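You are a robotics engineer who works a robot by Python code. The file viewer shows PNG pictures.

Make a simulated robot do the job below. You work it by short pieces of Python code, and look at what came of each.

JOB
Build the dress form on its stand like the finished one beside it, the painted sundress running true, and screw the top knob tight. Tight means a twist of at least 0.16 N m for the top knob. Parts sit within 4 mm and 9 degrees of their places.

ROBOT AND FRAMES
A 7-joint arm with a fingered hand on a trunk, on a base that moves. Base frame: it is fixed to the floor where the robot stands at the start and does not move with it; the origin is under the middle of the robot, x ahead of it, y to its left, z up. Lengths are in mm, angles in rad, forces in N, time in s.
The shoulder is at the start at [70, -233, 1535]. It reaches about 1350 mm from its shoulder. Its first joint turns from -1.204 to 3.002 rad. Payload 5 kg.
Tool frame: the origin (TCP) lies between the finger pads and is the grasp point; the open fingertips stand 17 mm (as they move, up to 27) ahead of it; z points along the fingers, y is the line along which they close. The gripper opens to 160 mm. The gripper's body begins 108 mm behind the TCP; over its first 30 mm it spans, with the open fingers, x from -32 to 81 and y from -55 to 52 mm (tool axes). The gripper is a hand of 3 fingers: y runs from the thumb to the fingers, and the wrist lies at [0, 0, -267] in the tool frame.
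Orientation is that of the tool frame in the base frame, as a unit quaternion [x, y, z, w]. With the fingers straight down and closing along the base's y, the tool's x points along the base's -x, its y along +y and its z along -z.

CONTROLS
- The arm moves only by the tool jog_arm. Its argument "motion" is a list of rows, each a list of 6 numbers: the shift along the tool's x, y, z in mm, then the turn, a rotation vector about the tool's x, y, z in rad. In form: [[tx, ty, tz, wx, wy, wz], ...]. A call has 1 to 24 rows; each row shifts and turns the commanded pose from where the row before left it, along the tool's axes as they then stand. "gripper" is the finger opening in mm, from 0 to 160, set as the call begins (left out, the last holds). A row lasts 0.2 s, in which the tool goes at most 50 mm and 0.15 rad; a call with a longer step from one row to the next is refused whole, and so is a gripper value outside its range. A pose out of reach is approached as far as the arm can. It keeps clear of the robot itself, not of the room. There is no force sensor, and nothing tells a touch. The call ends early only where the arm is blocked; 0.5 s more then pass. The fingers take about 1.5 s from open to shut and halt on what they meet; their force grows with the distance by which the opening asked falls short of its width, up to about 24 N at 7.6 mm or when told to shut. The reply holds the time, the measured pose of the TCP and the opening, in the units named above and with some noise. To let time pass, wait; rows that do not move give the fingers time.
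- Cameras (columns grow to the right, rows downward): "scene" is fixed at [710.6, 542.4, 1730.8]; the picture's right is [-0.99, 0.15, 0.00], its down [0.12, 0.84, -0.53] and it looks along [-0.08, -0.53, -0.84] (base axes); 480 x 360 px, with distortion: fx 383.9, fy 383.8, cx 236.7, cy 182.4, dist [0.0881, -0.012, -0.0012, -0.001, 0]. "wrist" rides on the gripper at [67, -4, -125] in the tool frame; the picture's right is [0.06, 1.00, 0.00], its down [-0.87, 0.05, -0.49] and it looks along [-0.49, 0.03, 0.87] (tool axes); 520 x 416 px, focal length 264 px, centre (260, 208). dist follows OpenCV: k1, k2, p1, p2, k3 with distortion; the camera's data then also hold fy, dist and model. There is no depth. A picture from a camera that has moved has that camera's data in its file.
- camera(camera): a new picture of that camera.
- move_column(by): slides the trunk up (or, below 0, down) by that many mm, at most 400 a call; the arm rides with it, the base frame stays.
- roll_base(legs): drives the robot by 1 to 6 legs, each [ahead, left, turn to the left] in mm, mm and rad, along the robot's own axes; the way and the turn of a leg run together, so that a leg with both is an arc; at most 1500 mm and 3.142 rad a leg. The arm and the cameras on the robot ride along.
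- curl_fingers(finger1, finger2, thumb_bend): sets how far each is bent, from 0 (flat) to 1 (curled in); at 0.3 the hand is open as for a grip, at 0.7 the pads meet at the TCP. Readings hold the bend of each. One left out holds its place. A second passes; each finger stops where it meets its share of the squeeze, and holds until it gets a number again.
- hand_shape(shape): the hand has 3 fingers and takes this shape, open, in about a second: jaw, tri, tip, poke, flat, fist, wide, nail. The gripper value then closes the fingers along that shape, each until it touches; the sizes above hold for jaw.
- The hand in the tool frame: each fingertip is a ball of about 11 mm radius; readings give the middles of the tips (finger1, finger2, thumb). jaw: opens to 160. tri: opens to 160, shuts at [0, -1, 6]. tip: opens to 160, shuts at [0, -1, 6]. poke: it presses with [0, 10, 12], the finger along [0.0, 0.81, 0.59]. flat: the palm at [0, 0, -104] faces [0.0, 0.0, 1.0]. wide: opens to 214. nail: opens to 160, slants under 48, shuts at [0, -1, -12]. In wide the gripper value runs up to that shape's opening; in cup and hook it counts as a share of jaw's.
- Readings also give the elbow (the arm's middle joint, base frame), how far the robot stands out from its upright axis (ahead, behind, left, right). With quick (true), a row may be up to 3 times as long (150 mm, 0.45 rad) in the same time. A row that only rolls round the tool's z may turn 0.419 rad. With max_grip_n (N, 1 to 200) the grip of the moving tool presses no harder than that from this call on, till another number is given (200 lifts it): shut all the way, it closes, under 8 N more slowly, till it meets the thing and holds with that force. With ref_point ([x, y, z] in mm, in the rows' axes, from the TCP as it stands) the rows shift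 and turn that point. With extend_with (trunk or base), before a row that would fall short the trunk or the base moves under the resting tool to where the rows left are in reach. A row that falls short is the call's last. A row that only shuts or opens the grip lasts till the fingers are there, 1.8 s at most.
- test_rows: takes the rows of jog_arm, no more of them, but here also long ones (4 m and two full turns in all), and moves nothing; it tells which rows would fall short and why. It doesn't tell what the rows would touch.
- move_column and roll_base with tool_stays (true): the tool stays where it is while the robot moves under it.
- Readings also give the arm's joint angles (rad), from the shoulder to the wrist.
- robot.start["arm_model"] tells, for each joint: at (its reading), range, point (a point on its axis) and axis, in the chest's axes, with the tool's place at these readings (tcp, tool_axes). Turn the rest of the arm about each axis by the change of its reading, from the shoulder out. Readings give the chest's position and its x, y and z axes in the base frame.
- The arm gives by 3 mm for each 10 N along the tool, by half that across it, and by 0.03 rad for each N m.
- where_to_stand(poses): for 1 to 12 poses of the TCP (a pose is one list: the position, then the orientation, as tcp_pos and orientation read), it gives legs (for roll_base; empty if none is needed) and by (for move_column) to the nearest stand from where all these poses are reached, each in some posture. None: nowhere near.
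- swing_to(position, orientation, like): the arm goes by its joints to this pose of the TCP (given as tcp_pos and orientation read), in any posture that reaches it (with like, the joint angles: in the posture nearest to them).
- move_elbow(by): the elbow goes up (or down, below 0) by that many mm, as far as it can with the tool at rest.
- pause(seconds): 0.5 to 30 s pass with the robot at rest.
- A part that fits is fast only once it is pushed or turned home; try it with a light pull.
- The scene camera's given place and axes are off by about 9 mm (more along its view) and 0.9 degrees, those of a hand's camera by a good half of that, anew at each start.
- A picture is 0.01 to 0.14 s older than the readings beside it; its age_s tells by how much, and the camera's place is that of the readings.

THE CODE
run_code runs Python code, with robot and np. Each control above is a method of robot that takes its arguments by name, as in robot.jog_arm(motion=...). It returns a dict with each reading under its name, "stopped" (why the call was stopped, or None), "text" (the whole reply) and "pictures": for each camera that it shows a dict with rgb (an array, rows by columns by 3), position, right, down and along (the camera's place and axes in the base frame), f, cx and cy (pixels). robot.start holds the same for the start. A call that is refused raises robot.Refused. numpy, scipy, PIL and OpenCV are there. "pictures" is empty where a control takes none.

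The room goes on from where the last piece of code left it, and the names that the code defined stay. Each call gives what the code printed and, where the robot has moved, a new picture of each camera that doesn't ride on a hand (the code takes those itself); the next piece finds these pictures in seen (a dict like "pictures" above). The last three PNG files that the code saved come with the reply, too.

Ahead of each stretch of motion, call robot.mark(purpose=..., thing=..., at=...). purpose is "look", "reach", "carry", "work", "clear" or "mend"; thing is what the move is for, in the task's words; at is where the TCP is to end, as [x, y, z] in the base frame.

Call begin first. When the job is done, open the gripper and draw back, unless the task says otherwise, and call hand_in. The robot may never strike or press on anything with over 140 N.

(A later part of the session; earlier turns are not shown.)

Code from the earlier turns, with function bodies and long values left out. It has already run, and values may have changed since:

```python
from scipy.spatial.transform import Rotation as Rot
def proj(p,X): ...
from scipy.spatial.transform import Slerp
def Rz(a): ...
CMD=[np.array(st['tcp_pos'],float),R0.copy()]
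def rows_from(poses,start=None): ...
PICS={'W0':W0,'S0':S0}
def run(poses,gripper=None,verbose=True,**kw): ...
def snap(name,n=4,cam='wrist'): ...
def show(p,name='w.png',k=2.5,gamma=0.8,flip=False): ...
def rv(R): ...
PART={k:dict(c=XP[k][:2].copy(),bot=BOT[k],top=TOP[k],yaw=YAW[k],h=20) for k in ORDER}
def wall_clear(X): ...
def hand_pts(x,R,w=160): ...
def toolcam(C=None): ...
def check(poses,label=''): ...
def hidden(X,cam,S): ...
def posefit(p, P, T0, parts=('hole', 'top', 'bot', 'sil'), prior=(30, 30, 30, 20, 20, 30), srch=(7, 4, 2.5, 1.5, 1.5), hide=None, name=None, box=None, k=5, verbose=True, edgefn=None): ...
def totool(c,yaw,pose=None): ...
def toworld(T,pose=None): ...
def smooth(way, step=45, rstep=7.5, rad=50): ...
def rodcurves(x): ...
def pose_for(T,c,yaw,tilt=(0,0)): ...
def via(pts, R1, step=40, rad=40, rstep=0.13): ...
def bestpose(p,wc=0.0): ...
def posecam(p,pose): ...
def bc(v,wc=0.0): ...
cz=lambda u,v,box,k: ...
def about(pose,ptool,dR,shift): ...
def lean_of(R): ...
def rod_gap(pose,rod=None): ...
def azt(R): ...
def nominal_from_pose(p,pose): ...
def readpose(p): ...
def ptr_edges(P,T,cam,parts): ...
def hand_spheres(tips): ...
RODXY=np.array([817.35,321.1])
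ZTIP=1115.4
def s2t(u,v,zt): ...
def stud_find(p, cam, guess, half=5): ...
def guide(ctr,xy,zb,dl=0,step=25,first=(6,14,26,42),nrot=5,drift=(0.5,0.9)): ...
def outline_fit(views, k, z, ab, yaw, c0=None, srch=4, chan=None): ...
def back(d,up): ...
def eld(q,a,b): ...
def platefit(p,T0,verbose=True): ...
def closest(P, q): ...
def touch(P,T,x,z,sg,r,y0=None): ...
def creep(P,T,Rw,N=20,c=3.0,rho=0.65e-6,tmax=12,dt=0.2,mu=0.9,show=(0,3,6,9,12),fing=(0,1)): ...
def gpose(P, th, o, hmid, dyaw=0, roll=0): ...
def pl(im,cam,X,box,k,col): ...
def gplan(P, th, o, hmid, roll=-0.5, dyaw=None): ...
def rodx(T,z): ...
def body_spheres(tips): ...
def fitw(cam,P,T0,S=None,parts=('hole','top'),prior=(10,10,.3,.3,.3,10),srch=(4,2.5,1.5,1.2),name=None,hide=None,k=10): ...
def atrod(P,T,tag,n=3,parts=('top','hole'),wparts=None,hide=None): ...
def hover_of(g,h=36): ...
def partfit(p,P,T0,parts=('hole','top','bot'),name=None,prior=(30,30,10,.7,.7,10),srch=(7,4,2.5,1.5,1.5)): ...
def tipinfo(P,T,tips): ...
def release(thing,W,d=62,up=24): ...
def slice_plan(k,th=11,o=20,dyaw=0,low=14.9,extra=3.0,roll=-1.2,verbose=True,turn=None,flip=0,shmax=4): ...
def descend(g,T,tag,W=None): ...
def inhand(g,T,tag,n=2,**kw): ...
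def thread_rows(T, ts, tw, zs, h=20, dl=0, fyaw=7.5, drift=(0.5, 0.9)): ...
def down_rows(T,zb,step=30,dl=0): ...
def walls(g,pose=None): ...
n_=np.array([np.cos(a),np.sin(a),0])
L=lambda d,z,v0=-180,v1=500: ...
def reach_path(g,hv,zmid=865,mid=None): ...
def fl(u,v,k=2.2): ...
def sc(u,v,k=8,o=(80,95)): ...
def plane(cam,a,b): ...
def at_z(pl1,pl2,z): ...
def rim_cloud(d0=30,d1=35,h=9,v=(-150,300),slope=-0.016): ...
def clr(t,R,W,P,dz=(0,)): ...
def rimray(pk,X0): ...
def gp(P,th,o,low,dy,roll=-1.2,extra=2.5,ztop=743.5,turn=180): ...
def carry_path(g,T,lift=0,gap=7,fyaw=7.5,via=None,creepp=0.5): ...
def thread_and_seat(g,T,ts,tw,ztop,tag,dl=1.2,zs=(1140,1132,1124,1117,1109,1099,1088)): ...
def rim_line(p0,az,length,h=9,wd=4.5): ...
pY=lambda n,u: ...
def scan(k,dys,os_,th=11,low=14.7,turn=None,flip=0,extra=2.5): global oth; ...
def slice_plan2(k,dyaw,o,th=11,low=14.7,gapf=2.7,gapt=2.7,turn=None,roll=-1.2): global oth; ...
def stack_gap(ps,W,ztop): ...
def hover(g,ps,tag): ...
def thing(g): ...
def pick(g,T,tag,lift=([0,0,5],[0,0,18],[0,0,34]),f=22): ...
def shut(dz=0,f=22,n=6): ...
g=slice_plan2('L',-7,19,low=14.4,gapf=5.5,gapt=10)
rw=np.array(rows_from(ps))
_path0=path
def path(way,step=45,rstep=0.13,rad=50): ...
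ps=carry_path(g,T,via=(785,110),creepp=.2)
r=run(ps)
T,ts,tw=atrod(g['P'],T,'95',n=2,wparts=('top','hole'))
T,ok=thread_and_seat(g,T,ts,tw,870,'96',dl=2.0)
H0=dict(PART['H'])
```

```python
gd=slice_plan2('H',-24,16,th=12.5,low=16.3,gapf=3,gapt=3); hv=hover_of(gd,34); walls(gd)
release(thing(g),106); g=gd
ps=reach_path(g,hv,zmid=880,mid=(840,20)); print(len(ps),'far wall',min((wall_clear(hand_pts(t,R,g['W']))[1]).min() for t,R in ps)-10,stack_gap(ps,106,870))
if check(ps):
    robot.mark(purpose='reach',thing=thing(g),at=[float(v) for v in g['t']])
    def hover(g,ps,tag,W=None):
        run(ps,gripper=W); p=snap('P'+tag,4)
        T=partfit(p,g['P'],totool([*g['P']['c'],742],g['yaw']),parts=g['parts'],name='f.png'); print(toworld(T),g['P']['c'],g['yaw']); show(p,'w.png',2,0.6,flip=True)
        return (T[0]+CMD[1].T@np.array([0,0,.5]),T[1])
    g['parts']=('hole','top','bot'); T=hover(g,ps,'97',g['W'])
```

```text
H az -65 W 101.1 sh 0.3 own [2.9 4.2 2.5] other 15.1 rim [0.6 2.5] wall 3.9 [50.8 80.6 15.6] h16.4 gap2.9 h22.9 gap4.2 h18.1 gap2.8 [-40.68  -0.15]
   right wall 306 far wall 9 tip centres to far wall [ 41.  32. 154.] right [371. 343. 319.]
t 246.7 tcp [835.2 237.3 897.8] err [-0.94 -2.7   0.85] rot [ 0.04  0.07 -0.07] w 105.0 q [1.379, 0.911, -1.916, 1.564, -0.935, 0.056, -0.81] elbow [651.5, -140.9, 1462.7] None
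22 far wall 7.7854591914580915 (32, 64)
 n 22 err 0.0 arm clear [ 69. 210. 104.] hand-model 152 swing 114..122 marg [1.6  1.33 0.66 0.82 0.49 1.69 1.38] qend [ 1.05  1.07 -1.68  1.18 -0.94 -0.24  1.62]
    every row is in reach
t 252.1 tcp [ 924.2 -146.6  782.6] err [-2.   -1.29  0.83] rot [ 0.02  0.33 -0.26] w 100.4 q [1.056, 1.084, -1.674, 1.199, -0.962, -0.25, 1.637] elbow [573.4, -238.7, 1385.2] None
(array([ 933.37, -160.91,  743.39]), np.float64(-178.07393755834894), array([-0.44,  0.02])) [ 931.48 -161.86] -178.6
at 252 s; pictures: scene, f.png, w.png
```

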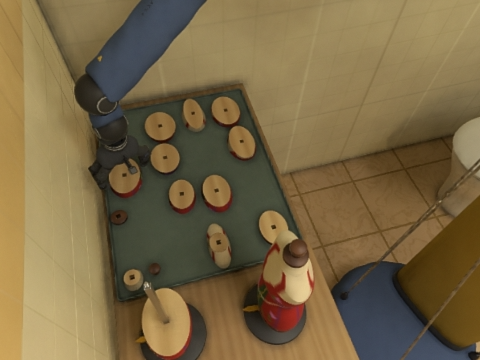

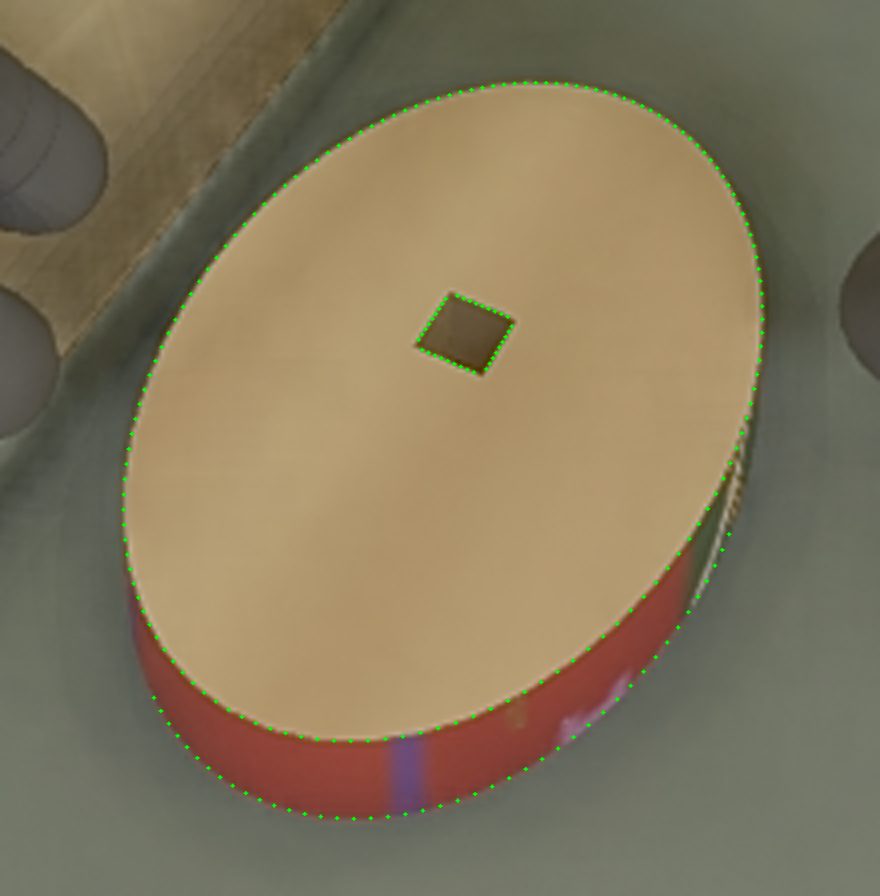

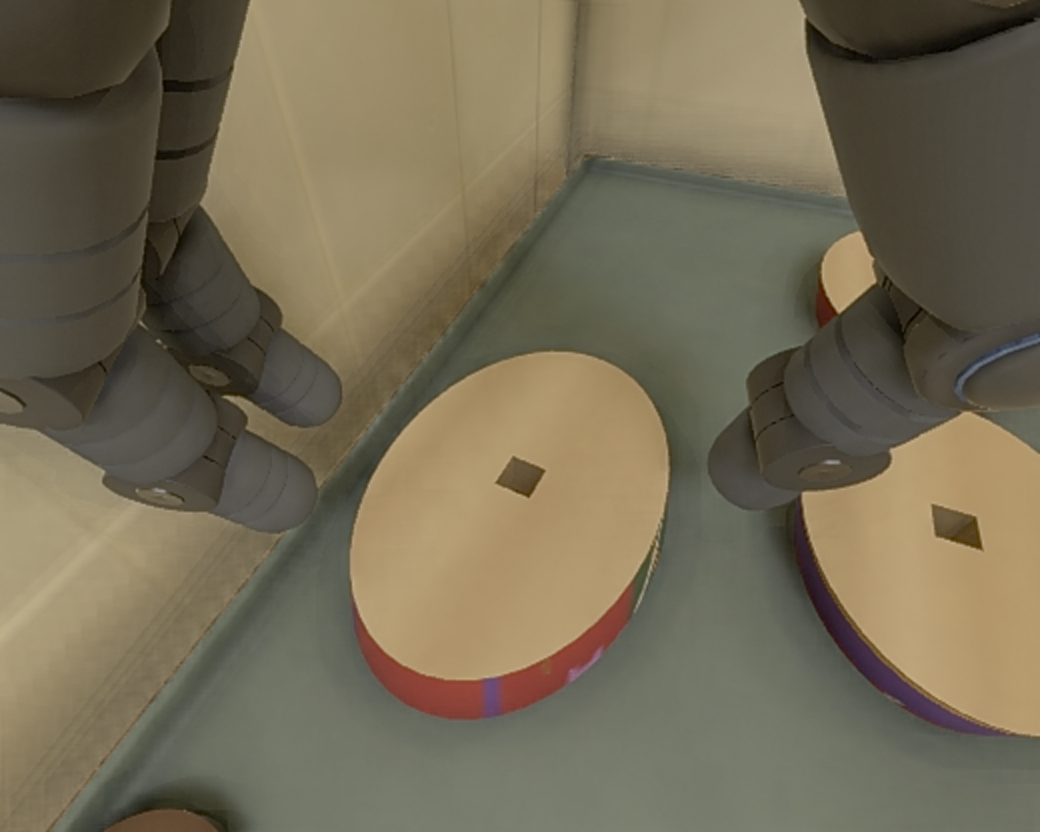

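```python
c,yw,_=toworld(T); off=c-np.r_[H0['c'],743.5]; t0,R0_=pose_for(gd['T'],c,yw); W=gd['W']
PART['H']=dict(H0,c=H0['c']-13*n_[:2]+[0,1.5],yaw=yw+180+1); g=slice_plan2('H',-6,16,th=12.5,low=14.4,gapf=0,gapt=W-101.1+7.6); print(g['W'],W)
t1,R1=g['t']+off,g['R']; sl=Slerp([0,1],Rot.from_matrix([R0_,R1])); a=CMD[0].copy()
ps=[(np.r_[a[:2]+(t0-a)[:2]*s,t0[2]+(a[2]-t0[2])*u],R0_) for s,u in((.5,.88),(.95,.6),(1,.28),(1,.06),(1,0))]
for s,u,v in((.2,0,0),(.5,.1,0),(.78,.35,.15),(.95,.68,.55),(1,.93,.9),(1,1,1)):
    q=(np.r_[t0[:2]+(t1-t0)[:2]*s,t0[2]+(t1-t0)[2]*v],sl(u).as_matrix()); ps.append(q)
    print(s,clr(q[0]-off,q[1],W,dict(H0,c=H0['c']+(PART['H']['c']-H0['c'])*max(0,(s-.15)/.85))))
```

```text
H az -81 W 99.7 sh -3.3 own [ 1.9 -0.   7. ] other 8.5 rim [6.4 6.6] wall 17.3 [64.8 94.7  9. ] h14.4 gap1.9 h20.9 gap-0.0 h16.1 gap7.3 [-40.69   5.54]
99.74784422991203 101.08495346237623
0.2 own [1.1 2.3 4.3] other 12.6 rim [3.5 0.4] wall 6.8
0.5 own [1.6 2.6 4.4] other 9.0 rim [6.3 0.7] wall 10.5
0.78 own [2.1 2.5 5.4] other 6.2 rim [7.6 1.5] wall 13.7
0.95 own [2.3 1.7 6.6] other 5.9 rim [7.1 4.1] wall 15.8
1 own [2.2 0.8 7.5] other 7.3 rim [6.2 5.6] wall 16.8
1 own [2.1 0.5 7.8] other 7.9 rim [5.8 5.9] wall 16.9
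at 252 s; pictures: none, as the robot has not moved
```

```python
run(ps); g['parts']=('hole','top','bot'); T=inhand(g,g['T'],'98',srch=(7,4,2.5,1.5,1.5)); print(T[0]-g['T'][0],rodx(T,-104),creep(g['P'],T,CMD[1],N=22,c=.5,rho=.5e-6,show=(0,6,12)))
```

```text
t 254.7 tcp [ 913.3 -146.   744.8] err [-1.19 -1.36 -1.38] rot [-0.17  0.36 -0.04] w 101.4 q [0.99, 1.021, -1.623, 1.098, -0.995, -0.243, 1.887] elbow [577.0, -211.8, 1358.4] None
T [-22.13   4.9    7.66] turn [ 0.1  -0.12  2.32] h14.6 gap1.7 h21.3 gap-0.7 h16.6 gap11.6
[-5.83  1.67  1.63] [-46.73   6.43] t0 x0.0 z0.0 pitch0.0 roll0.0 yaw0.0 r0.39 | t6 x-0.5 z-0.8 pitch0.4 roll-0.1 yaw-0.3 r0.39 | t12 x-1.0 z-1.7 pitch1.0 roll-0.1 yaw-0.5 r0.39
at 255 s; pictures: scene, f.png
```

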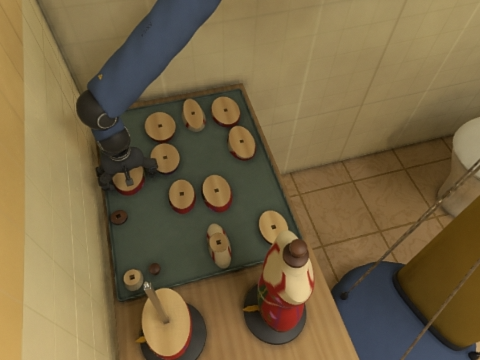

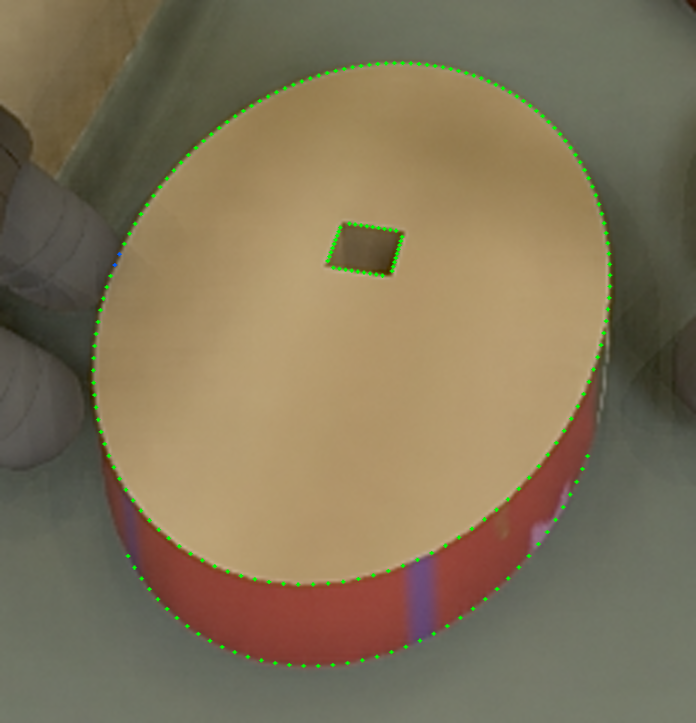

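```python
c,yw,_=toworld(T); g['T']=(np.array([-15.3,0.8,5.7]),Rz(1.5)@g['T'][1]); t,R=pose_for(g['T'],c,yw); a=CMD[0].copy(); print(t-a,clr(t-off,R,W,dict(H0,c=c[:2]-off[:2],yaw=yw+180)))
run([(a+(t-a)*.6+R[:,1],R),(t,R)]); T=inhand(g,g['T'],'99')
def lift_check(g,T,tag,dz=0,f=22,lift=([0,0,5],[0,0,20],[0,0,40])):
    shut(dz,f,6); T=inhand(g,T,tag+'a',srch=(8,5,3,2,1.5,1.5))
    tr,Rr=pose_for(T,[*RODXY,ZTIP+20+7],7.5); robot.mark(purpose='carry',thing=thing(g),at=[float(v) for v in tr])
    run([(CMD[0]+d,CMD[1]) for d in lift]); T2=inhand(g,T,tag+'b'); return T2,np.linalg.norm(T2[0]-T[0])<1.2
d=CMD[1]@(T[0]-g['T'][0]); T,ok=lift_check(g,T,'100',dz=d[2] if abs(d[2])>.7 else 0,lift=([0,0,5],[-1,0,20],[-5,3,40])); print(ok,rodx(T,-104))
```

```text
[ 5.43 -6.29 -0.35] own [4.1 2.9 5.2] other 8.8 rim [1.  1.6] wall 12.4
t 255.5 tcp [ 917.9 -153.5  745.8] err [-2.02 -2.57 -0.03] rot [0.07 0.3  0.03] w 101.0 q [0.99, 1.012, -1.618, 1.066, -0.998, -0.229, 1.88] elbow [582.5, -209.6, 1356.0] None
T [-15.2    0.27   6.01] turn [-0.15 -0.11  0.07] h14.4 gap4.4 h20.0 gap3.0 h16.7 gap5.6
t 257.5 tcp [ 917.9 -153.3  745.9] err [-2.02 -2.37  0.07] rot [-0.07 -0.03  0.06] w 83.9 q [0.988, 1.014, -1.618, 1.07, -0.997, -0.23, 1.881] elbow [581.9, -209.6, 1357.0] None
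[[14.6, 50.6, 5.3], [-15.6, 50.7, 6.0], [0.6, -55.6, 5.1]]
T [-15.99  -2.61   6.31] turn [-0.25 -0.1  -0.94] h15.2 gap-2.5 h21.0 gap-4.2 h16.9 gap-4.1
t 258.6 tcp [ 912.6 -150.6  786.1] err [-2.32 -2.67  0.27] rot [-0.07 -0.03  0.06] w 83.9 q [1.019, 1.066, -1.593, 1.164, -1.058, -0.262, 1.911] elbow [573.1, -230.1, 1376.7] None
T [-16.    -2.6    6.53] turn [-0.14  0.33 -1.06] h15.3 gap-2.4 h21.3 gap-4.2 h16.8 gap-4.1
True [-41.2   -0.73]
at 259 s; pictures: scene, f.png
```

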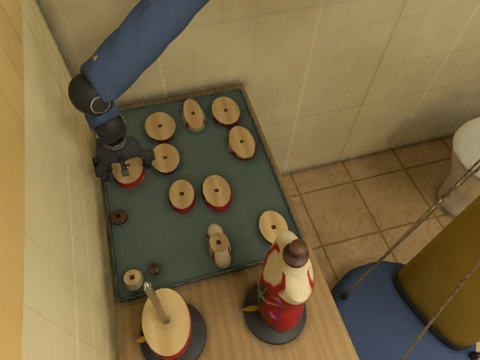

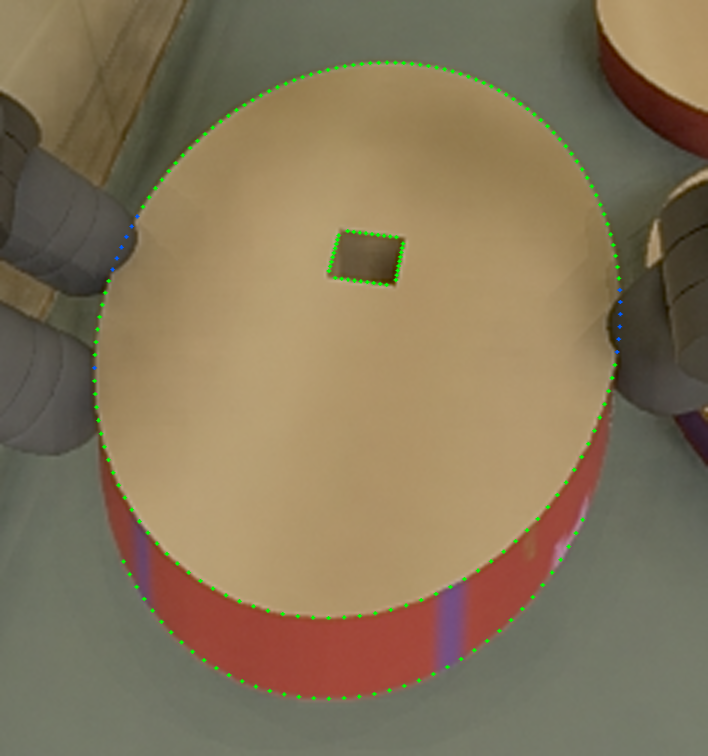

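```python
ps=carry_path(g,T,via=(840,60),creepp=.6)
if check(ps):
    r=run(ps); T,ts,tw=atrod(g['P'],T,'101',n=2,wparts=('top','hole','bot')); print(rodx(T,-104),tipinfo(g['P'],T,r['fingertips']))
```

```text
carry n 25 rod gap 53.0 model gap 116.0 hand-wall 29 end [103.9  13.5]
 n 25 err 0.0 arm clear [ 67. 303. 265.] hand-model 153 swing 98..119 marg [1.42 1.27 0.93 0.61 0.1  1.64 1.13] qend [ 1.53  0.95 -1.58  1.78 -1.35  0.11 -0.59]
    every row is in reach
t 261.7 tcp [ 848.7   51.  1022.4] err [ 1.17 -0.75 -0.74] rot [-0.24  0.06  0.06] w 83.5 q [1.314, 1.293, -1.609, 1.861, -1.11, -0.269, 0.557] elbow [523.5, -313.0, 1490.9] None
t 264.6 tcp [ 819.9  301.6 1148.6] err [ 0.76 -1.98  1.9 ] rot [ 0.16  0.15 -0.29] w 83.2 q [1.621, 0.946, -1.728, 1.794, -1.264, 0.141, -0.562] elbow [649.1, -154.8, 1552.8] None
T [-16.29  -2.67   7.02] | cmd (array([ 817.4 ,  321.17, 1143.62]), np.float64(7.417514193116979), array([ 0.11, -0.52])) | read [ 817.87  319.56 1144.82] 7.2 [ 0.22 -0.59]
scene [ 818.79  317.47 1144.69] yaw 7.3 164 0.08 off rod: scene [ 1.44 -3.63] read [ 0.52 -1.54]
[-41.74  -0.76] h15.7 gap-2.2 h21.7 gap-4.1 h17.2 gap-4.0
at 265 s; pictures: scene, f.png, s.png
```

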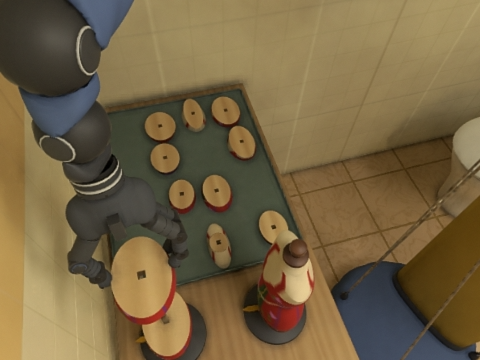

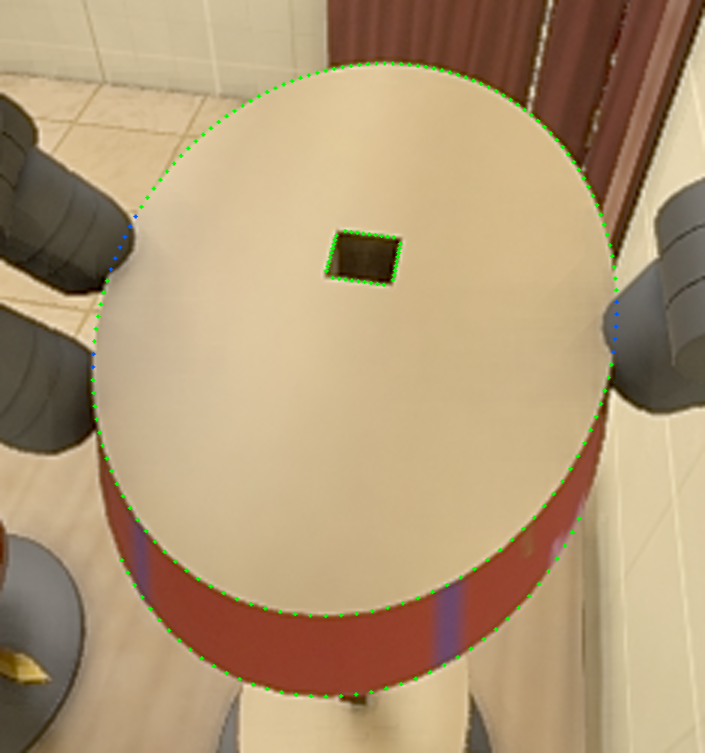

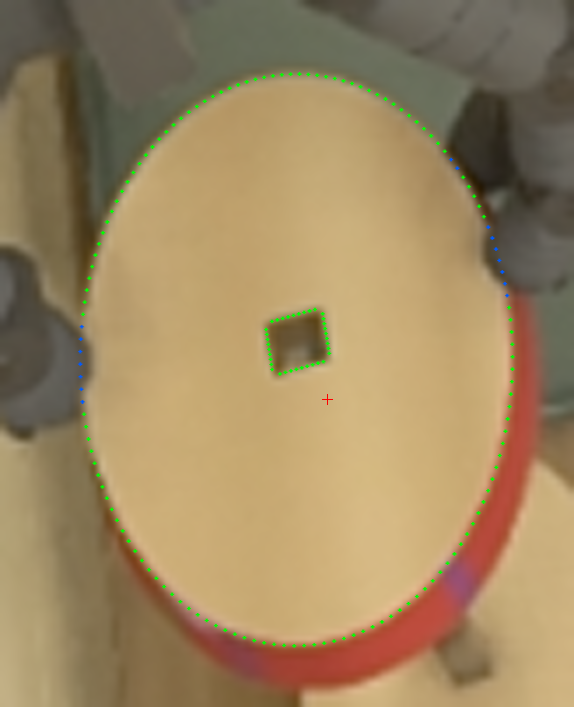

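```python
r=run(thread_rows(T,(ts+np.r_[RODXY,0]*1)/2,tw,(1141,1134,1128,1126))); T,ts,tw=atrod(g['P'],T,'102',n=2,parts=('top',),wparts=('top','bot'))
```

```text
t 266.3 tcp [ 817.9  304.2 1126.9] err [-0.64 -1.09 -1.15] rot [-0.11 -0.03 -0.15] w 83.2 q [1.599, 0.934, -1.735, 1.789, -1.253, 0.115, -0.565] elbow [652.1, -148.7, 1544.5] None
T [-16.3   -2.7    7.05] | cmd (array([ 816.81,  322.87, 1124.77]), np.float64(7.428626108256603), array([0.13, 0.02])) | read [ 816.65  321.26 1123.37] 7.3 [0.1  0.12]
scene [ 817.87  319.8  1123.43] yaw 7.6 123 0.08 off rod: scene [ 0.52 -1.3 ] read [-0.7   0.16]
at 266 s; pictures: scene, f.png, s.png
```

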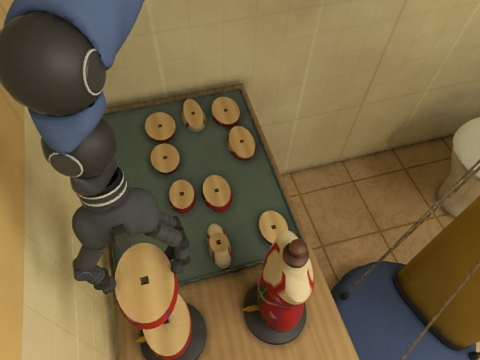

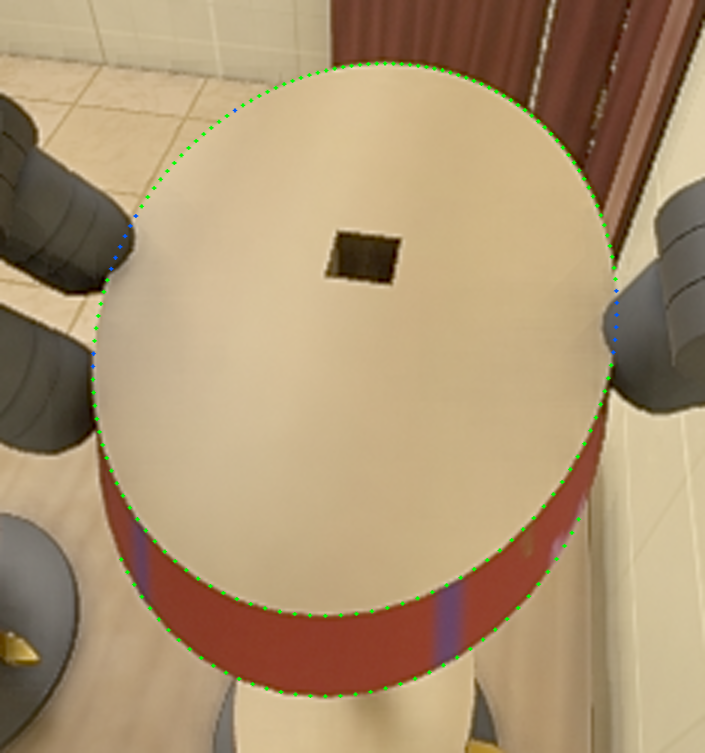

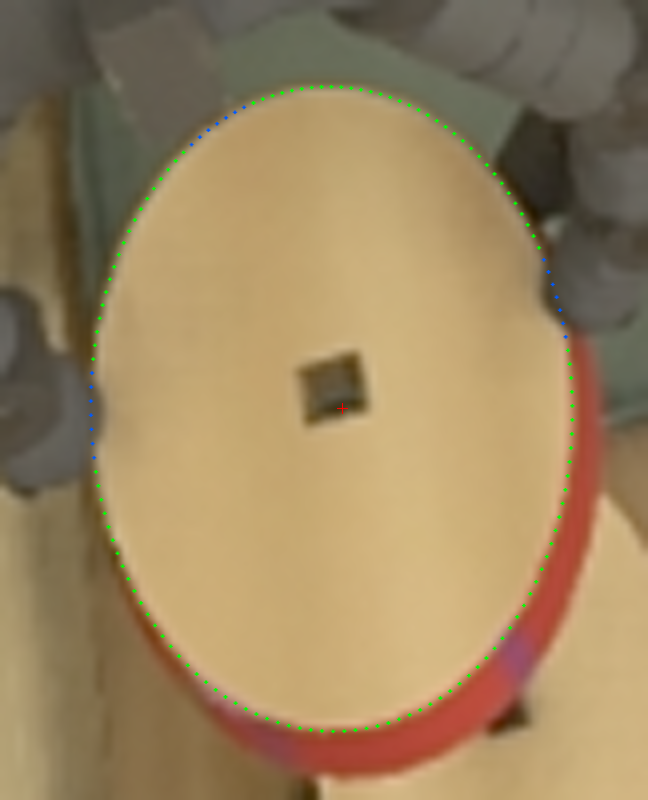

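```python
z_=np.r_[RODXY,tw[2]]; T,ok=thread_and_seat(g,T,z_,z_,890.5,'103',dl=1.8,zs=(1120,1114,1107,1098,1088))
scan('J',(-14,-8,-4,0,4,8,14),(14,),th=13.5,low=14.4); print(); scan('J',(-8,0,8),(14,),th=13.5,low=14.4,flip=180)
```

```text
t 267.7 tcp [ 819.3  305.2 1092.6] err [ 0.73 -0.12 -0.08] rot [-0.05  0.19 -0.21] w 83.2 q [1.552, 0.929, -1.744, 1.77, -1.215, 0.084, -0.585] elbow [652.0, -145.7, 1529.3] None
T [-16.38  -2.7    6.95] turn [-0.15  0.04 -0.98] h15.7 gap-2.1 h21.6 gap-4.1 h17.3 gap-4.0
 n 9 err 0.0 arm clear [ 82. 174.  41.] hand-model 124 swing 105..111 marg [1.43 1.26 0.75 0.75 0.28 1.92 2.26] qend [ 1.31  0.86 -1.82  1.58 -0.95  0.01 -0.74]
    every row is in reach
t 269.8 tcp [819.7 304.7 894.2] err [ 0.84 -1.03  0.29] rot [-0.25 -0.14 -0.21] w 82.9 q [1.316, 0.864, -1.808, 1.593, -0.962, -0.003, -0.731] elbow [657.3, -118.5, 1429.7] None
T [-16.58  -2.99   7.8 ] turn [-0.55  0.95 -1.46] h14.7 gap-2.9 h22.1 gap-3.6 h18.0 gap-4.1
seat (array([817.58, 323.19, 890.68]), np.float64(7.961184329143231), array([ 0.42, -1.02]))
-14 14 az 111 W 88 own [2.3 2.9 2.2] other [65.9 84.7 -2. ] rim [130.4 125.5 233.9] wall 261 r0.44
-8 14 az 105 W 87 own [2.9 2.4 2.3] other [67.6 89.6 -3. ] rim [126.5 124.6 238.1] wall 261 r0.40
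-4 14 az 101 W 88 own [3.7 2.4 2.8] other [69.1 93.  -3.6] rim [124.  124.  238.2] wall 261 r0.38
0 14 az 97 W 88 own [4.5 2.4 3.2] other [71.  96.5 -3.8] rim [121.8 123.7 238.2] wall 262 r0.36
4 14 az 93 W 89 own [5.3 2.4 3.6] other [ 73.4 100.3  -3.6] rim [119.7 123.7 238. ] wall 263 r0.36
8 14 az 89 W 91 own [6.1 2.4 4.1] other [ 76.2 104.1  -3.2] rim [117.9 123.9 237.6] wall 264 r0.38
14 14 az 83 W 93 own [7.3 2.4 4.8] other [ 81.  103.9  -2.1] rim [115.7 124.5 236.7] wall 266 r0.42

-8 14 az -75 W 87 own [2.9 2.4 2.3] other [ 20.3   5.6 102.4] rim [193.9 223.5 121.3] wall 262 r0.40
0 14 az -83 W 88 own [4.5 2.4 3.2] other [12.9  3.  95.1] rim [202.4 232.3 122.2] wall 261 r0.36
8 14 az -91 W 91 own [6.2 2.4 4.1] other [ 5.7  1.8 88.4] rim [211.4 236.6 123.7] wall 257 r0.38
at 270 s; pictures: scene, f.png
```

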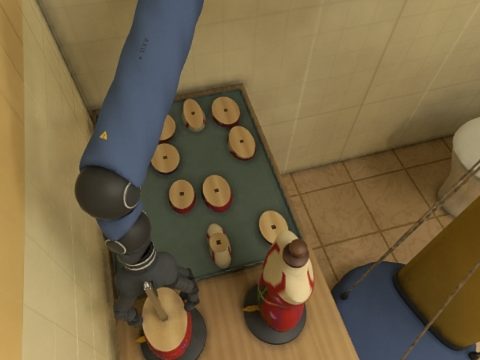

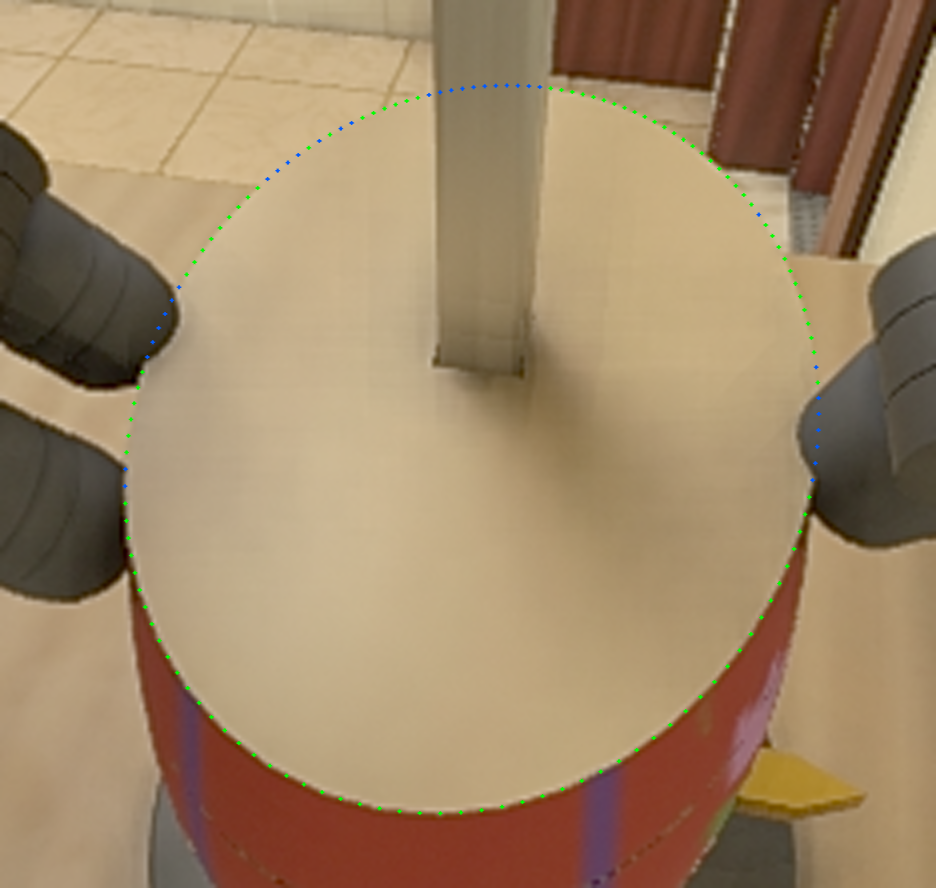

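```python
gp_=g; g=slice_plan2('J',-3,14.5,th=13.5,low=14.6,gapf=5.5,gapt=-0.8,roll=-0.5); g['parts']=('hole','top','bot'); hv=hover_of(g,32)
release(thing(gp_),102)
ps=reach_path(g,hv,zmid=860); print(len(ps),stack_gap(ps,102,890))
if check(ps):
    robot.mark(purpose='reach',thing=thing(g),at=[float(v) for v in g['t']]); T=hover(g,ps,'104',g['W'])
    TI=partfit(PICS['P104'],PART['I'],totool([*PART['I']['c'],743],PART['I']['yaw']),parts=('top','hole','bot')); print('I',toworld(TI),PART['I']['c'])
```

```text
J az 100 W 86.0 sh 3.6 own [ 6.8  5.3 -1.1] other 1.2 rim [120.  120.5] wall 380.9 [66.6 91.2  1.7] h14.6 gap6.9 h21.6 gap5.3 h18.2 gap-0.8 [-41.23  -2.43]
t 271.9 tcp [834.9 243.7 918.5] err [ 0.95 -1.89  0.59] rot [-0.08 -0.11 -0.28] w 98.4 q [1.34, 0.951, -1.798, 1.604, -0.991, 0.038, -0.799] elbow [638.9, -160.7, 1448.0] None
11 (28, 68)
 n 11 err 0.0 arm clear [ 86. 205. 114.] hand-model 138 swing 111..132 marg [1.64 1.17 0.6  0.72 0.48 1.95 1.9 ] qend [ 1.08  1.38 -1.96  1.72 -0.61  0.01 -1.1 ]
    every row is in reach
t 274.5 tcp [657.4 -83.2 780.1] err [-2.68 -2.43  1.1 ] rot [-0.18  0.2  -0.15] w 85.1 q [1.107, 1.388, -1.983, 1.73, -0.618, 0.003, -1.096] elbow [467.6, -350.1, 1455.5] None
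(array([662.18, -60.57, 741.76]), np.float64(7.180580759865249), array([-0.31, -0.25])) [660.61 -64.61] 7.0
I (array([768.11, -63.5 , 741.55]), np.float64(-0.22548320268079836), array([-0.54, -0.05])) [765.58 -68.19]
at 275 s; pictures: scene, f.png, w.png
```

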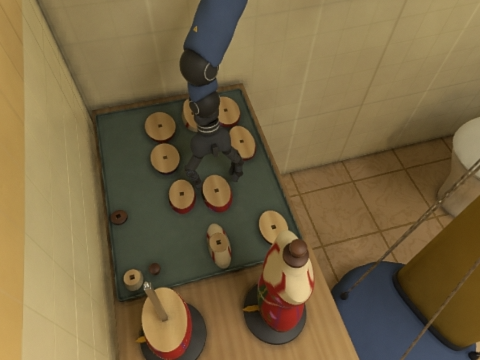

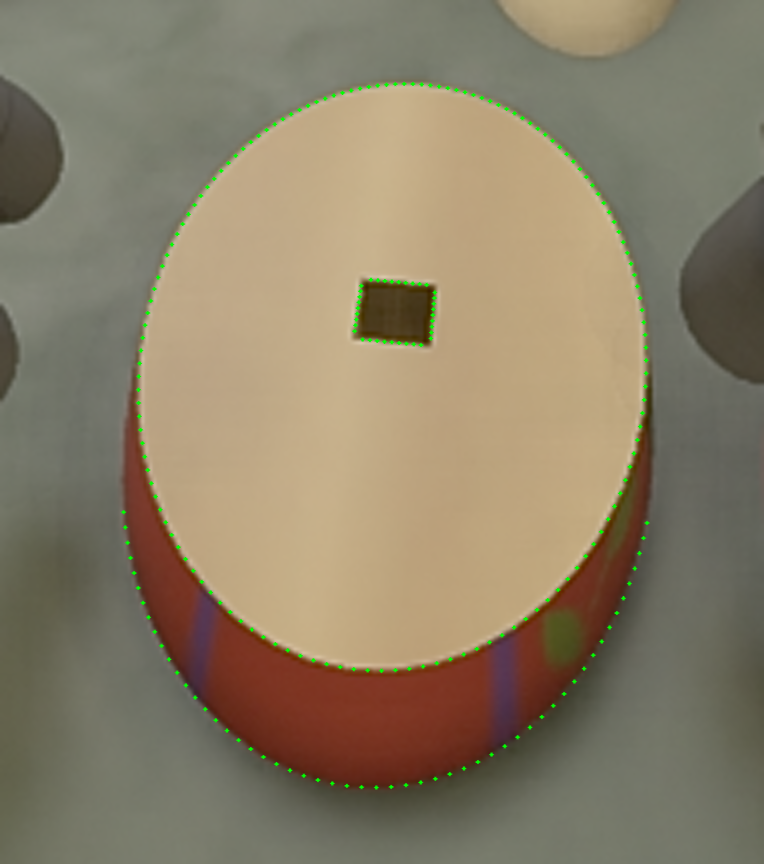

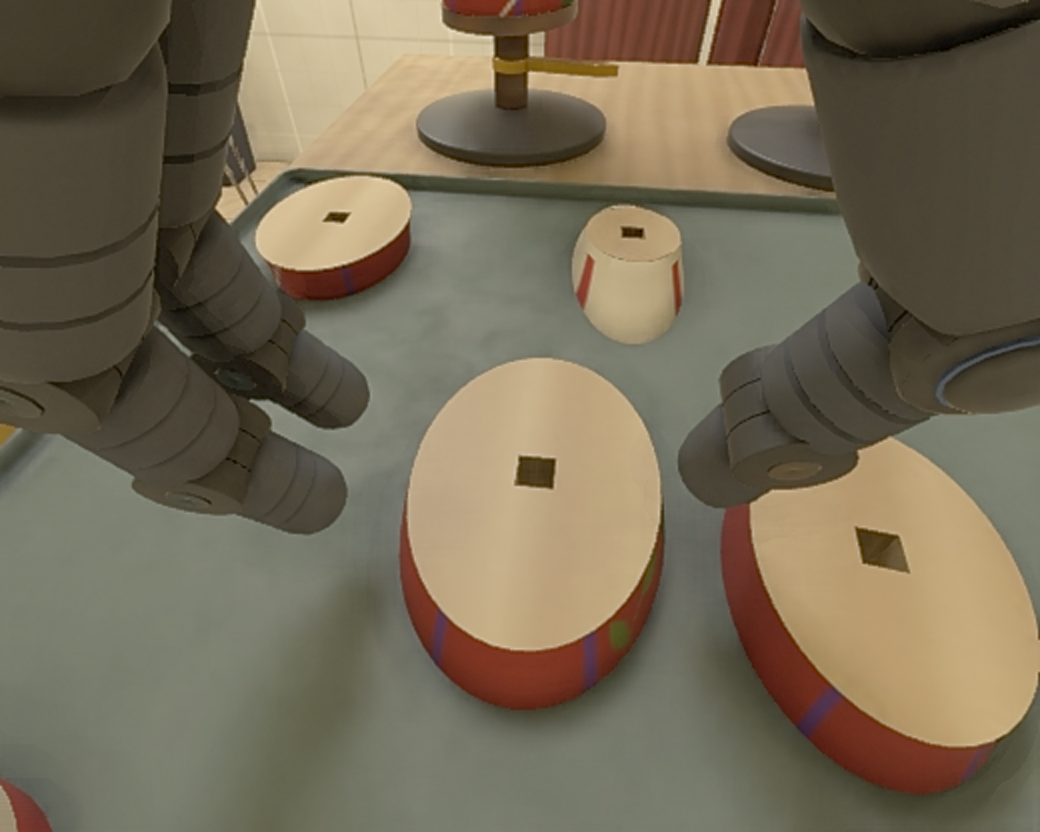

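```python
T=descend(g,T,'105'); d=CMD[1]@(T[0]-g['T'][0]); print(d)
assert abs(d[2])<2 and np.abs(d[:2]).max()<4
T,ok=lift_check(g,T,'106',dz=d[2] if abs(d[2])>.7 else 0); print(ok,rodx(T,-104))
```

```text
t 276.0 tcp [659.5 -78.9 747.3] err [-2.2  -2.17  1.55] rot [-0.26  0.11 -0.33] w 85.2 q [1.058, 1.337, -1.986, 1.677, -0.565, 0.005, -1.094] elbow [481.2, -337.4, 1440.2] None
dT [1.82 0.19 0.39] [ 0.26 -0.25  0.07] h15.7 gap6.0 h22.6 gap4.2 h18.6 gap-0.5
[ 0.11 -1.68 -0.8 ]
t 277.5 tcp [659.1 -77.6 746.5] err [-2.6  -0.87  1.54] rot [-0.26  0.11 -0.33] w 73.8 q [1.058, 1.335, -1.988, 1.676, -0.565, 0.007, -1.094] elbow [481.2, -337.4, 1440.2] None
[[14.9, 46.8, 5.9], [-15.0, 47.5, 5.6], [-0.7, -49.1, 3.7]]
T [-13.36  -0.28   6.82] turn [ 0.47 -0.24  0.68] h15.1 gap-3.0 h22.2 gap-3.8 h19.5 gap-3.3
t 278.7 tcp [659.9 -78.3 787.1] err [-1.8  -1.57  2.14] rot [-0.26  0.11 -0.33] w 73.6 q [1.096, 1.389, -1.953, 1.74, -0.637, -0.005, -1.091] elbow [464.3, -349.3, 1458.0] None
T [-13.41  -0.28   7.13] turn [0.53 0.15 0.74] h15.2 gap-3.0 h22.6 gap-3.7 h19.6 gap-3.2
True [-40.41   1.38]
at 279 s; pictures: scene, f.png
```

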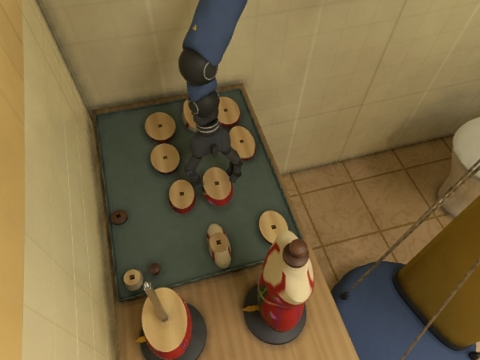

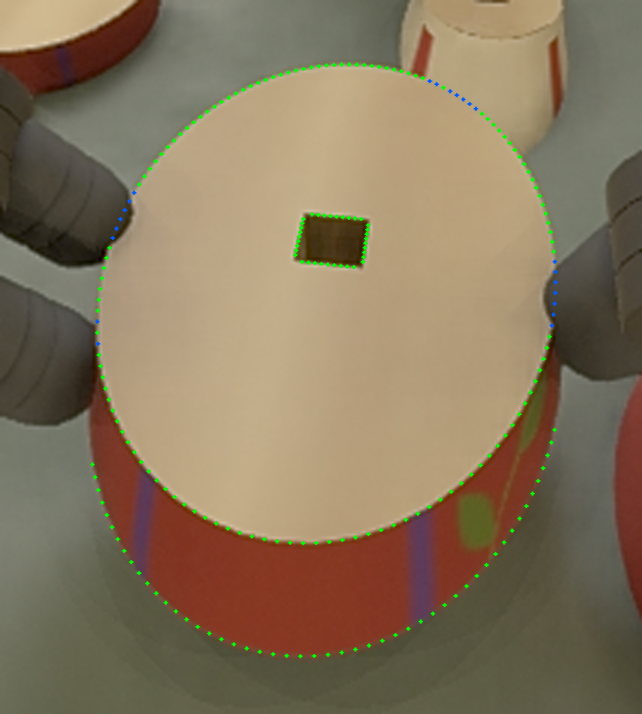

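```python
for c_ in(.4,.7,1.0): print(c_,creep(g['P'],(T[0]+[0,0,.3],T[1]),CMD[1],N=22,c=c_,rho=.5e-6,mu=.6,show=(0,3,5,8)))
# the same model on H, for comparison with what was seen (0.5 mm in 6 s)
TH=partfit(PICS['P100b'],PART['H'],(np.array([-16,-2.6,6.5]),totool([0,0,0],-177,PICS['P100b']['cmd'])[1]),prior=(30,30,10,4,4,10)); print(TH[0],creep(PART['H'],TH,PICS['P100b']['cmd'][1],N=22,c=.4,rho=.5e-6,show=(0,6)))
```

```text
0.4 t0 x0.0 z0.0 pitch0.0 roll0.0 yaw0.0 r0.36 | t3 x-0.1 z-0.4 pitch0.0 roll0.0 yaw-0.1 r0.38 | t5 x-0.1 z-0.6 pitch0.1 roll0.0 yaw-0.1 r0.43 | t8 x-0.2 z-1.1 pitch0.4 roll0.1 yaw-0.2 r0.51 | SLIP 10.8
0.7 t0 x0.0 z0.0 pitch0.0 roll0.0 yaw0.0 r0.36 | t3 x-0.1 z-0.7 pitch0.1 roll0.0 yaw-0.1 r0.43 | t5 x-0.2 z-1.2 pitch0.5 roll0.1 yaw-0.2 r0.53 | SLIP 6.2
1.0 t0 x0.0 z0.0 pitch0.0 roll0.0 yaw0.0 r0.36 | t3 x-0.2 z-1.0 pitch0.3 roll0.1 yaw-0.2 r0.49 | SLIP 4.4
[-16.    -2.6    6.53] t0 x0.0 z0.0 pitch0.0 roll0.0 yaw0.0 r0.32 | t6 x-0.3 z-0.5 pitch0.1 roll-0.1 yaw-0.2 r0.32
at 279 s; pictures: none, as the robot has not moved
```

```python
ps=carry_path(g,T,creepp=.2)
if check(ps):
    r=run(ps); T,ts,tw=atrod(g['P'],T,'107',n=2,wparts=('top','hole','bot')); print(rodx(T,-104),tipinfo(g['P'],T,r['fingertips']))
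```

```text
carry n 15 rod gap 60.0 model gap 101.0 hand-wall 68 end [101.3  13.9]
 n 15 err 0.0 arm clear [ 83. 272. 264.] hand-model 127 swing 100..129 marg [1.36 1.17 0.63 0.55 0.13 1.86 1.92] qend [ 1.58  0.94 -1.65  1.79 -1.31  0.13 -0.53]
    every row is in reach
t 282.6 tcp [ 821.3  306.  1148.1] err [ 1.17 -0.29  0.36] rot [-0.19  0.48 -0.09] w 73.5 q [1.672, 0.942, -1.763, 1.803, -1.251, 0.162, -0.501] elbow [651.6, -155.8, 1555.9] None
T [-13.67  -0.44   7.75] | cmd (array([ 817.49,  321.2 , 1143.48]), np.float64(7.299802460126678), array([ 0.1 , -0.13])) | read [ 818.64  320.81 1143.28] 7.2 [ 0.33 -0.04]
scene [ 820.04  319.47 1143.23] yaw 7.7 165 0.07 off rod: scene [ 2.69 -1.63] read [ 1.29 -0.29]
[-40.94   1.09] h15.7 gap-2.7 h23.0 gap-3.4 h20.2 gap-3.1
at 283 s; pictures: scene, f.png, s.png
```

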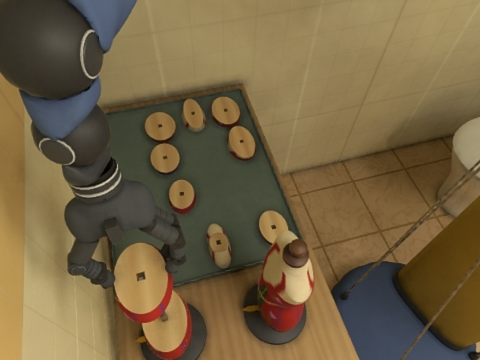

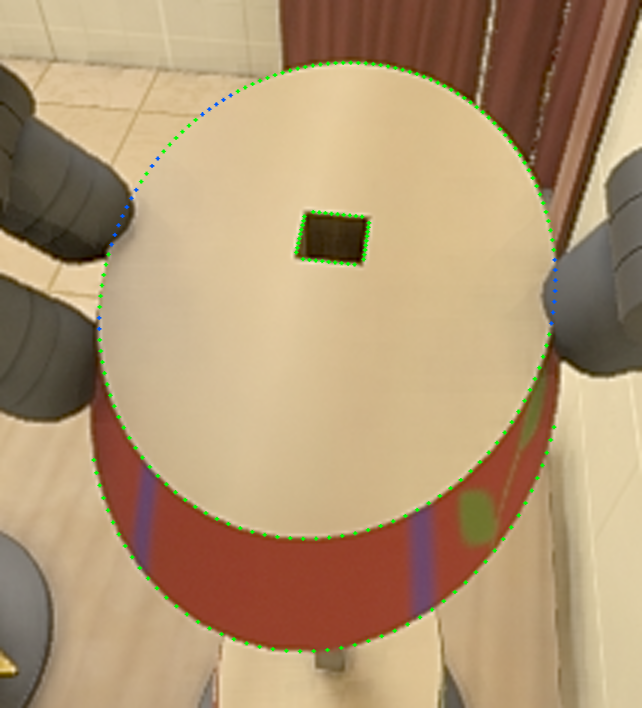

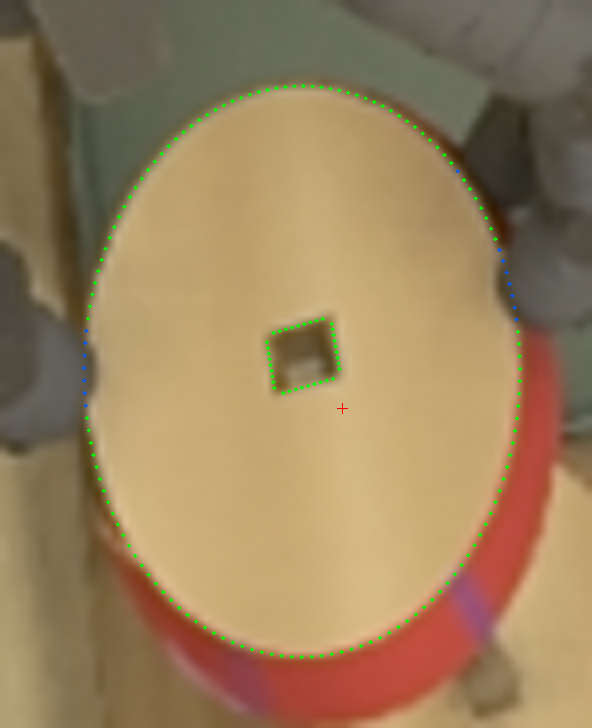

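```python
T,ok=thread_and_seat(g,T,ts,tw,910.5,'108',dl=1.8)
scan('I',(-6,0),(16,),th=12.5,low=14.4)
```

```text
t 284.5 tcp [ 819.1  306.8 1093. ] err [ 0.9 -0.5  0.5] rot [-0.16 -0.08 -0.45] w 73.2 q [1.595, 0.937, -1.773, 1.791, -1.19, 0.099, -0.52] elbow [651.7, -153.5, 1526.3] None
T [-13.55  -0.67   7.33] turn [0.46 0.2  0.86] h14.8 gap-3.3 h22.6 gap-3.3 h19.9 gap-3.5
 n 9 err 0.0 arm clear [ 84. 181.  53.] hand-model 124 swing 106..111 marg [1.39 1.28 0.72 0.73 0.3  1.9  2.34] qend [ 1.38  0.88 -1.84  1.64 -0.95  0.02 -0.66]
    every row is in reach
t 286.7 tcp [819.7 306.1 916.6] err [ 1.24 -1.53  1.85] rot [-0.2   0.51 -0.01] w 71.2 q [1.379, 0.88, -1.845, 1.63, -0.955, 0.03, -0.658] elbow [656.1, -125.9, 1447.1] None
T [-14.32  -0.57   8.64] turn [ 1.53 -1.15  2.33] h17.7 gap-4.3 h23.9 gap-5.5 h19.8 gap-3.4
seat (array([816.78, 322.92, 911.85]), np.float64(5.836256794589447), array([ 0.25, -3.07]))
-6 16 az 96 W 80 own [5.4 2.4 3.7] other [72.9 96.7 61.3] rim [225.  226.8 146.3] wall 163 r0.35
0 16 az 90 W 81 own [6.5 2.4 4.4] other [ 78.9 100.1  55.4] rim [222.1 227.  147.9] wall 164 r0.32
at 287 s; pictures: scene, f.png
```

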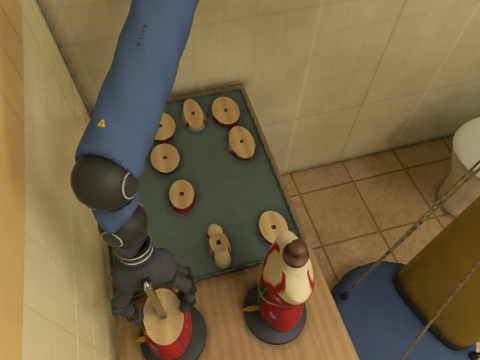

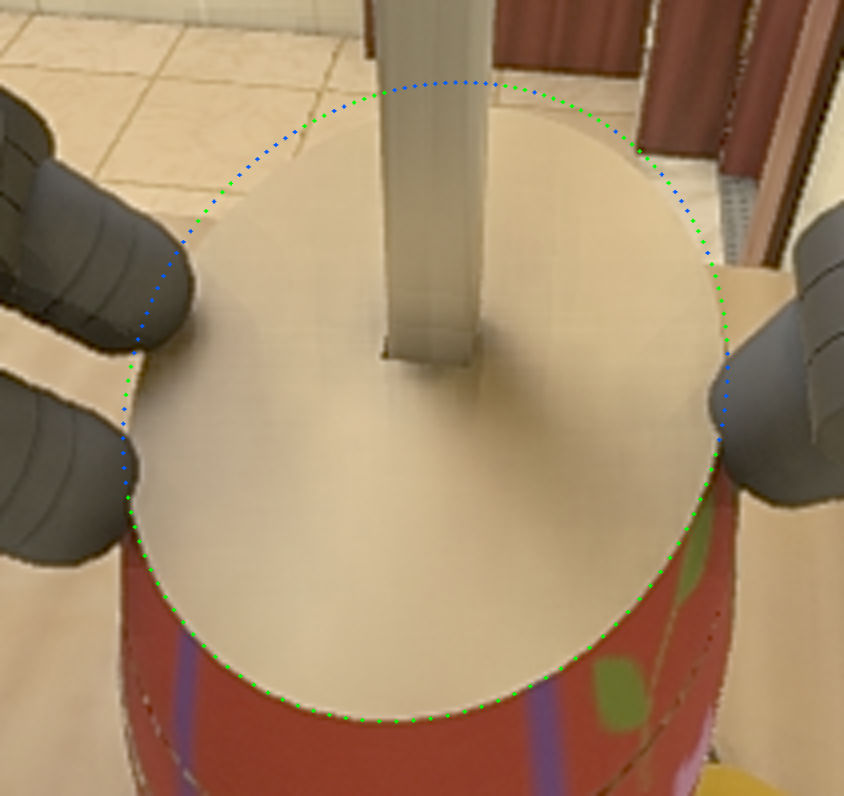

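```python
def stack_check(k,tag,z):
    p=snap('P'+tag,2); T0=totool([*RODXY,z],7.5); uv0=proj(toolcam(),T0[0][None])[0]
    Tq=posefit(p,PART[k],T0,parts=('top',),srch=(4,3,2,1.5,1.2),prior=(5,5,10,1,1,3),verbose=False,hide=lambda uv,lab:(np.abs(uv[:,0]-uv0[0])<13)&(uv[:,1]>uv0[1]))
    print('stack',k,toworld(Tq,bestpose(p))); show(p,'a.png',2,0.6,flip=True)
gp_=g; PART['I']['c']=np.array([766.3,-67.6]); g=slice_plan2('I',-2,16,th=12.5,low=14.3,gapf=3.5,gapt=3.5); g['parts']=('hole','top','bot'); hv=hover_of(g,30)
release(thing(gp_),92); stack_check('J','109',910)
ps=reach_path(g,hv,zmid=860); print(len(ps),stack_gap(ps,92,910))
if check(ps):
    robot.mark(purpose='reach',thing=thing(g),at=[float(v) for v in g['t']]); T=hover(g,ps,'110',g['W'])
```

```text
I az 92 W 80.6 sh 1.0 own [7.1 3.4 3.1] other 57.8 rim [222.8 226.6] wall 272.1 [77.  99.8 58.3] h14.2 gap7.1 h20.7 gap3.5 h16.3 gap3.4 [-40.69   1.83]
t 289.3 tcp [830.6 245.1 939.2] err [-0.16 -1.76  0.45] rot [-0.24  0.08  0.1 ] w 91.9 q [1.401, 0.976, -1.838, 1.656, -0.983, 0.054, -0.726] elbow [637.6, -172.7, 1460.8] None
stack J (array([817.94, 323.54, 908.67]), np.float64(6.727224266527228), array([-0.11, -0.62]))
10 (29, 71)
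 n 10 err 0.0 arm clear [ 90. 219. 128.] hand-model 143 swing 112..130 marg [1.58 1.27 0.59 0.83 0.5  1.89 2.02] qend [ 1.16  1.28 -1.97  1.52 -0.67  0.11 -0.98]
    every row is in reach
t 291.8 tcp [767.5 -87.8 776.5] err [ 1.07 -2.98  0.72] rot [ 0.19 -0.08  0.13] w 80.5 q [1.141, 1.276, -1.946, 1.511, -0.674, 0.108, -0.988] elbow [513.1, -314.5, 1438.7] None
(array([764.89, -65.  , 742.59]), np.float64(-0.1310724176477165), array([0.02, 0.03])) [766.3 -67.6] -0.4
at 292 s; pictures: scene, a.png, f.png, w.png
```

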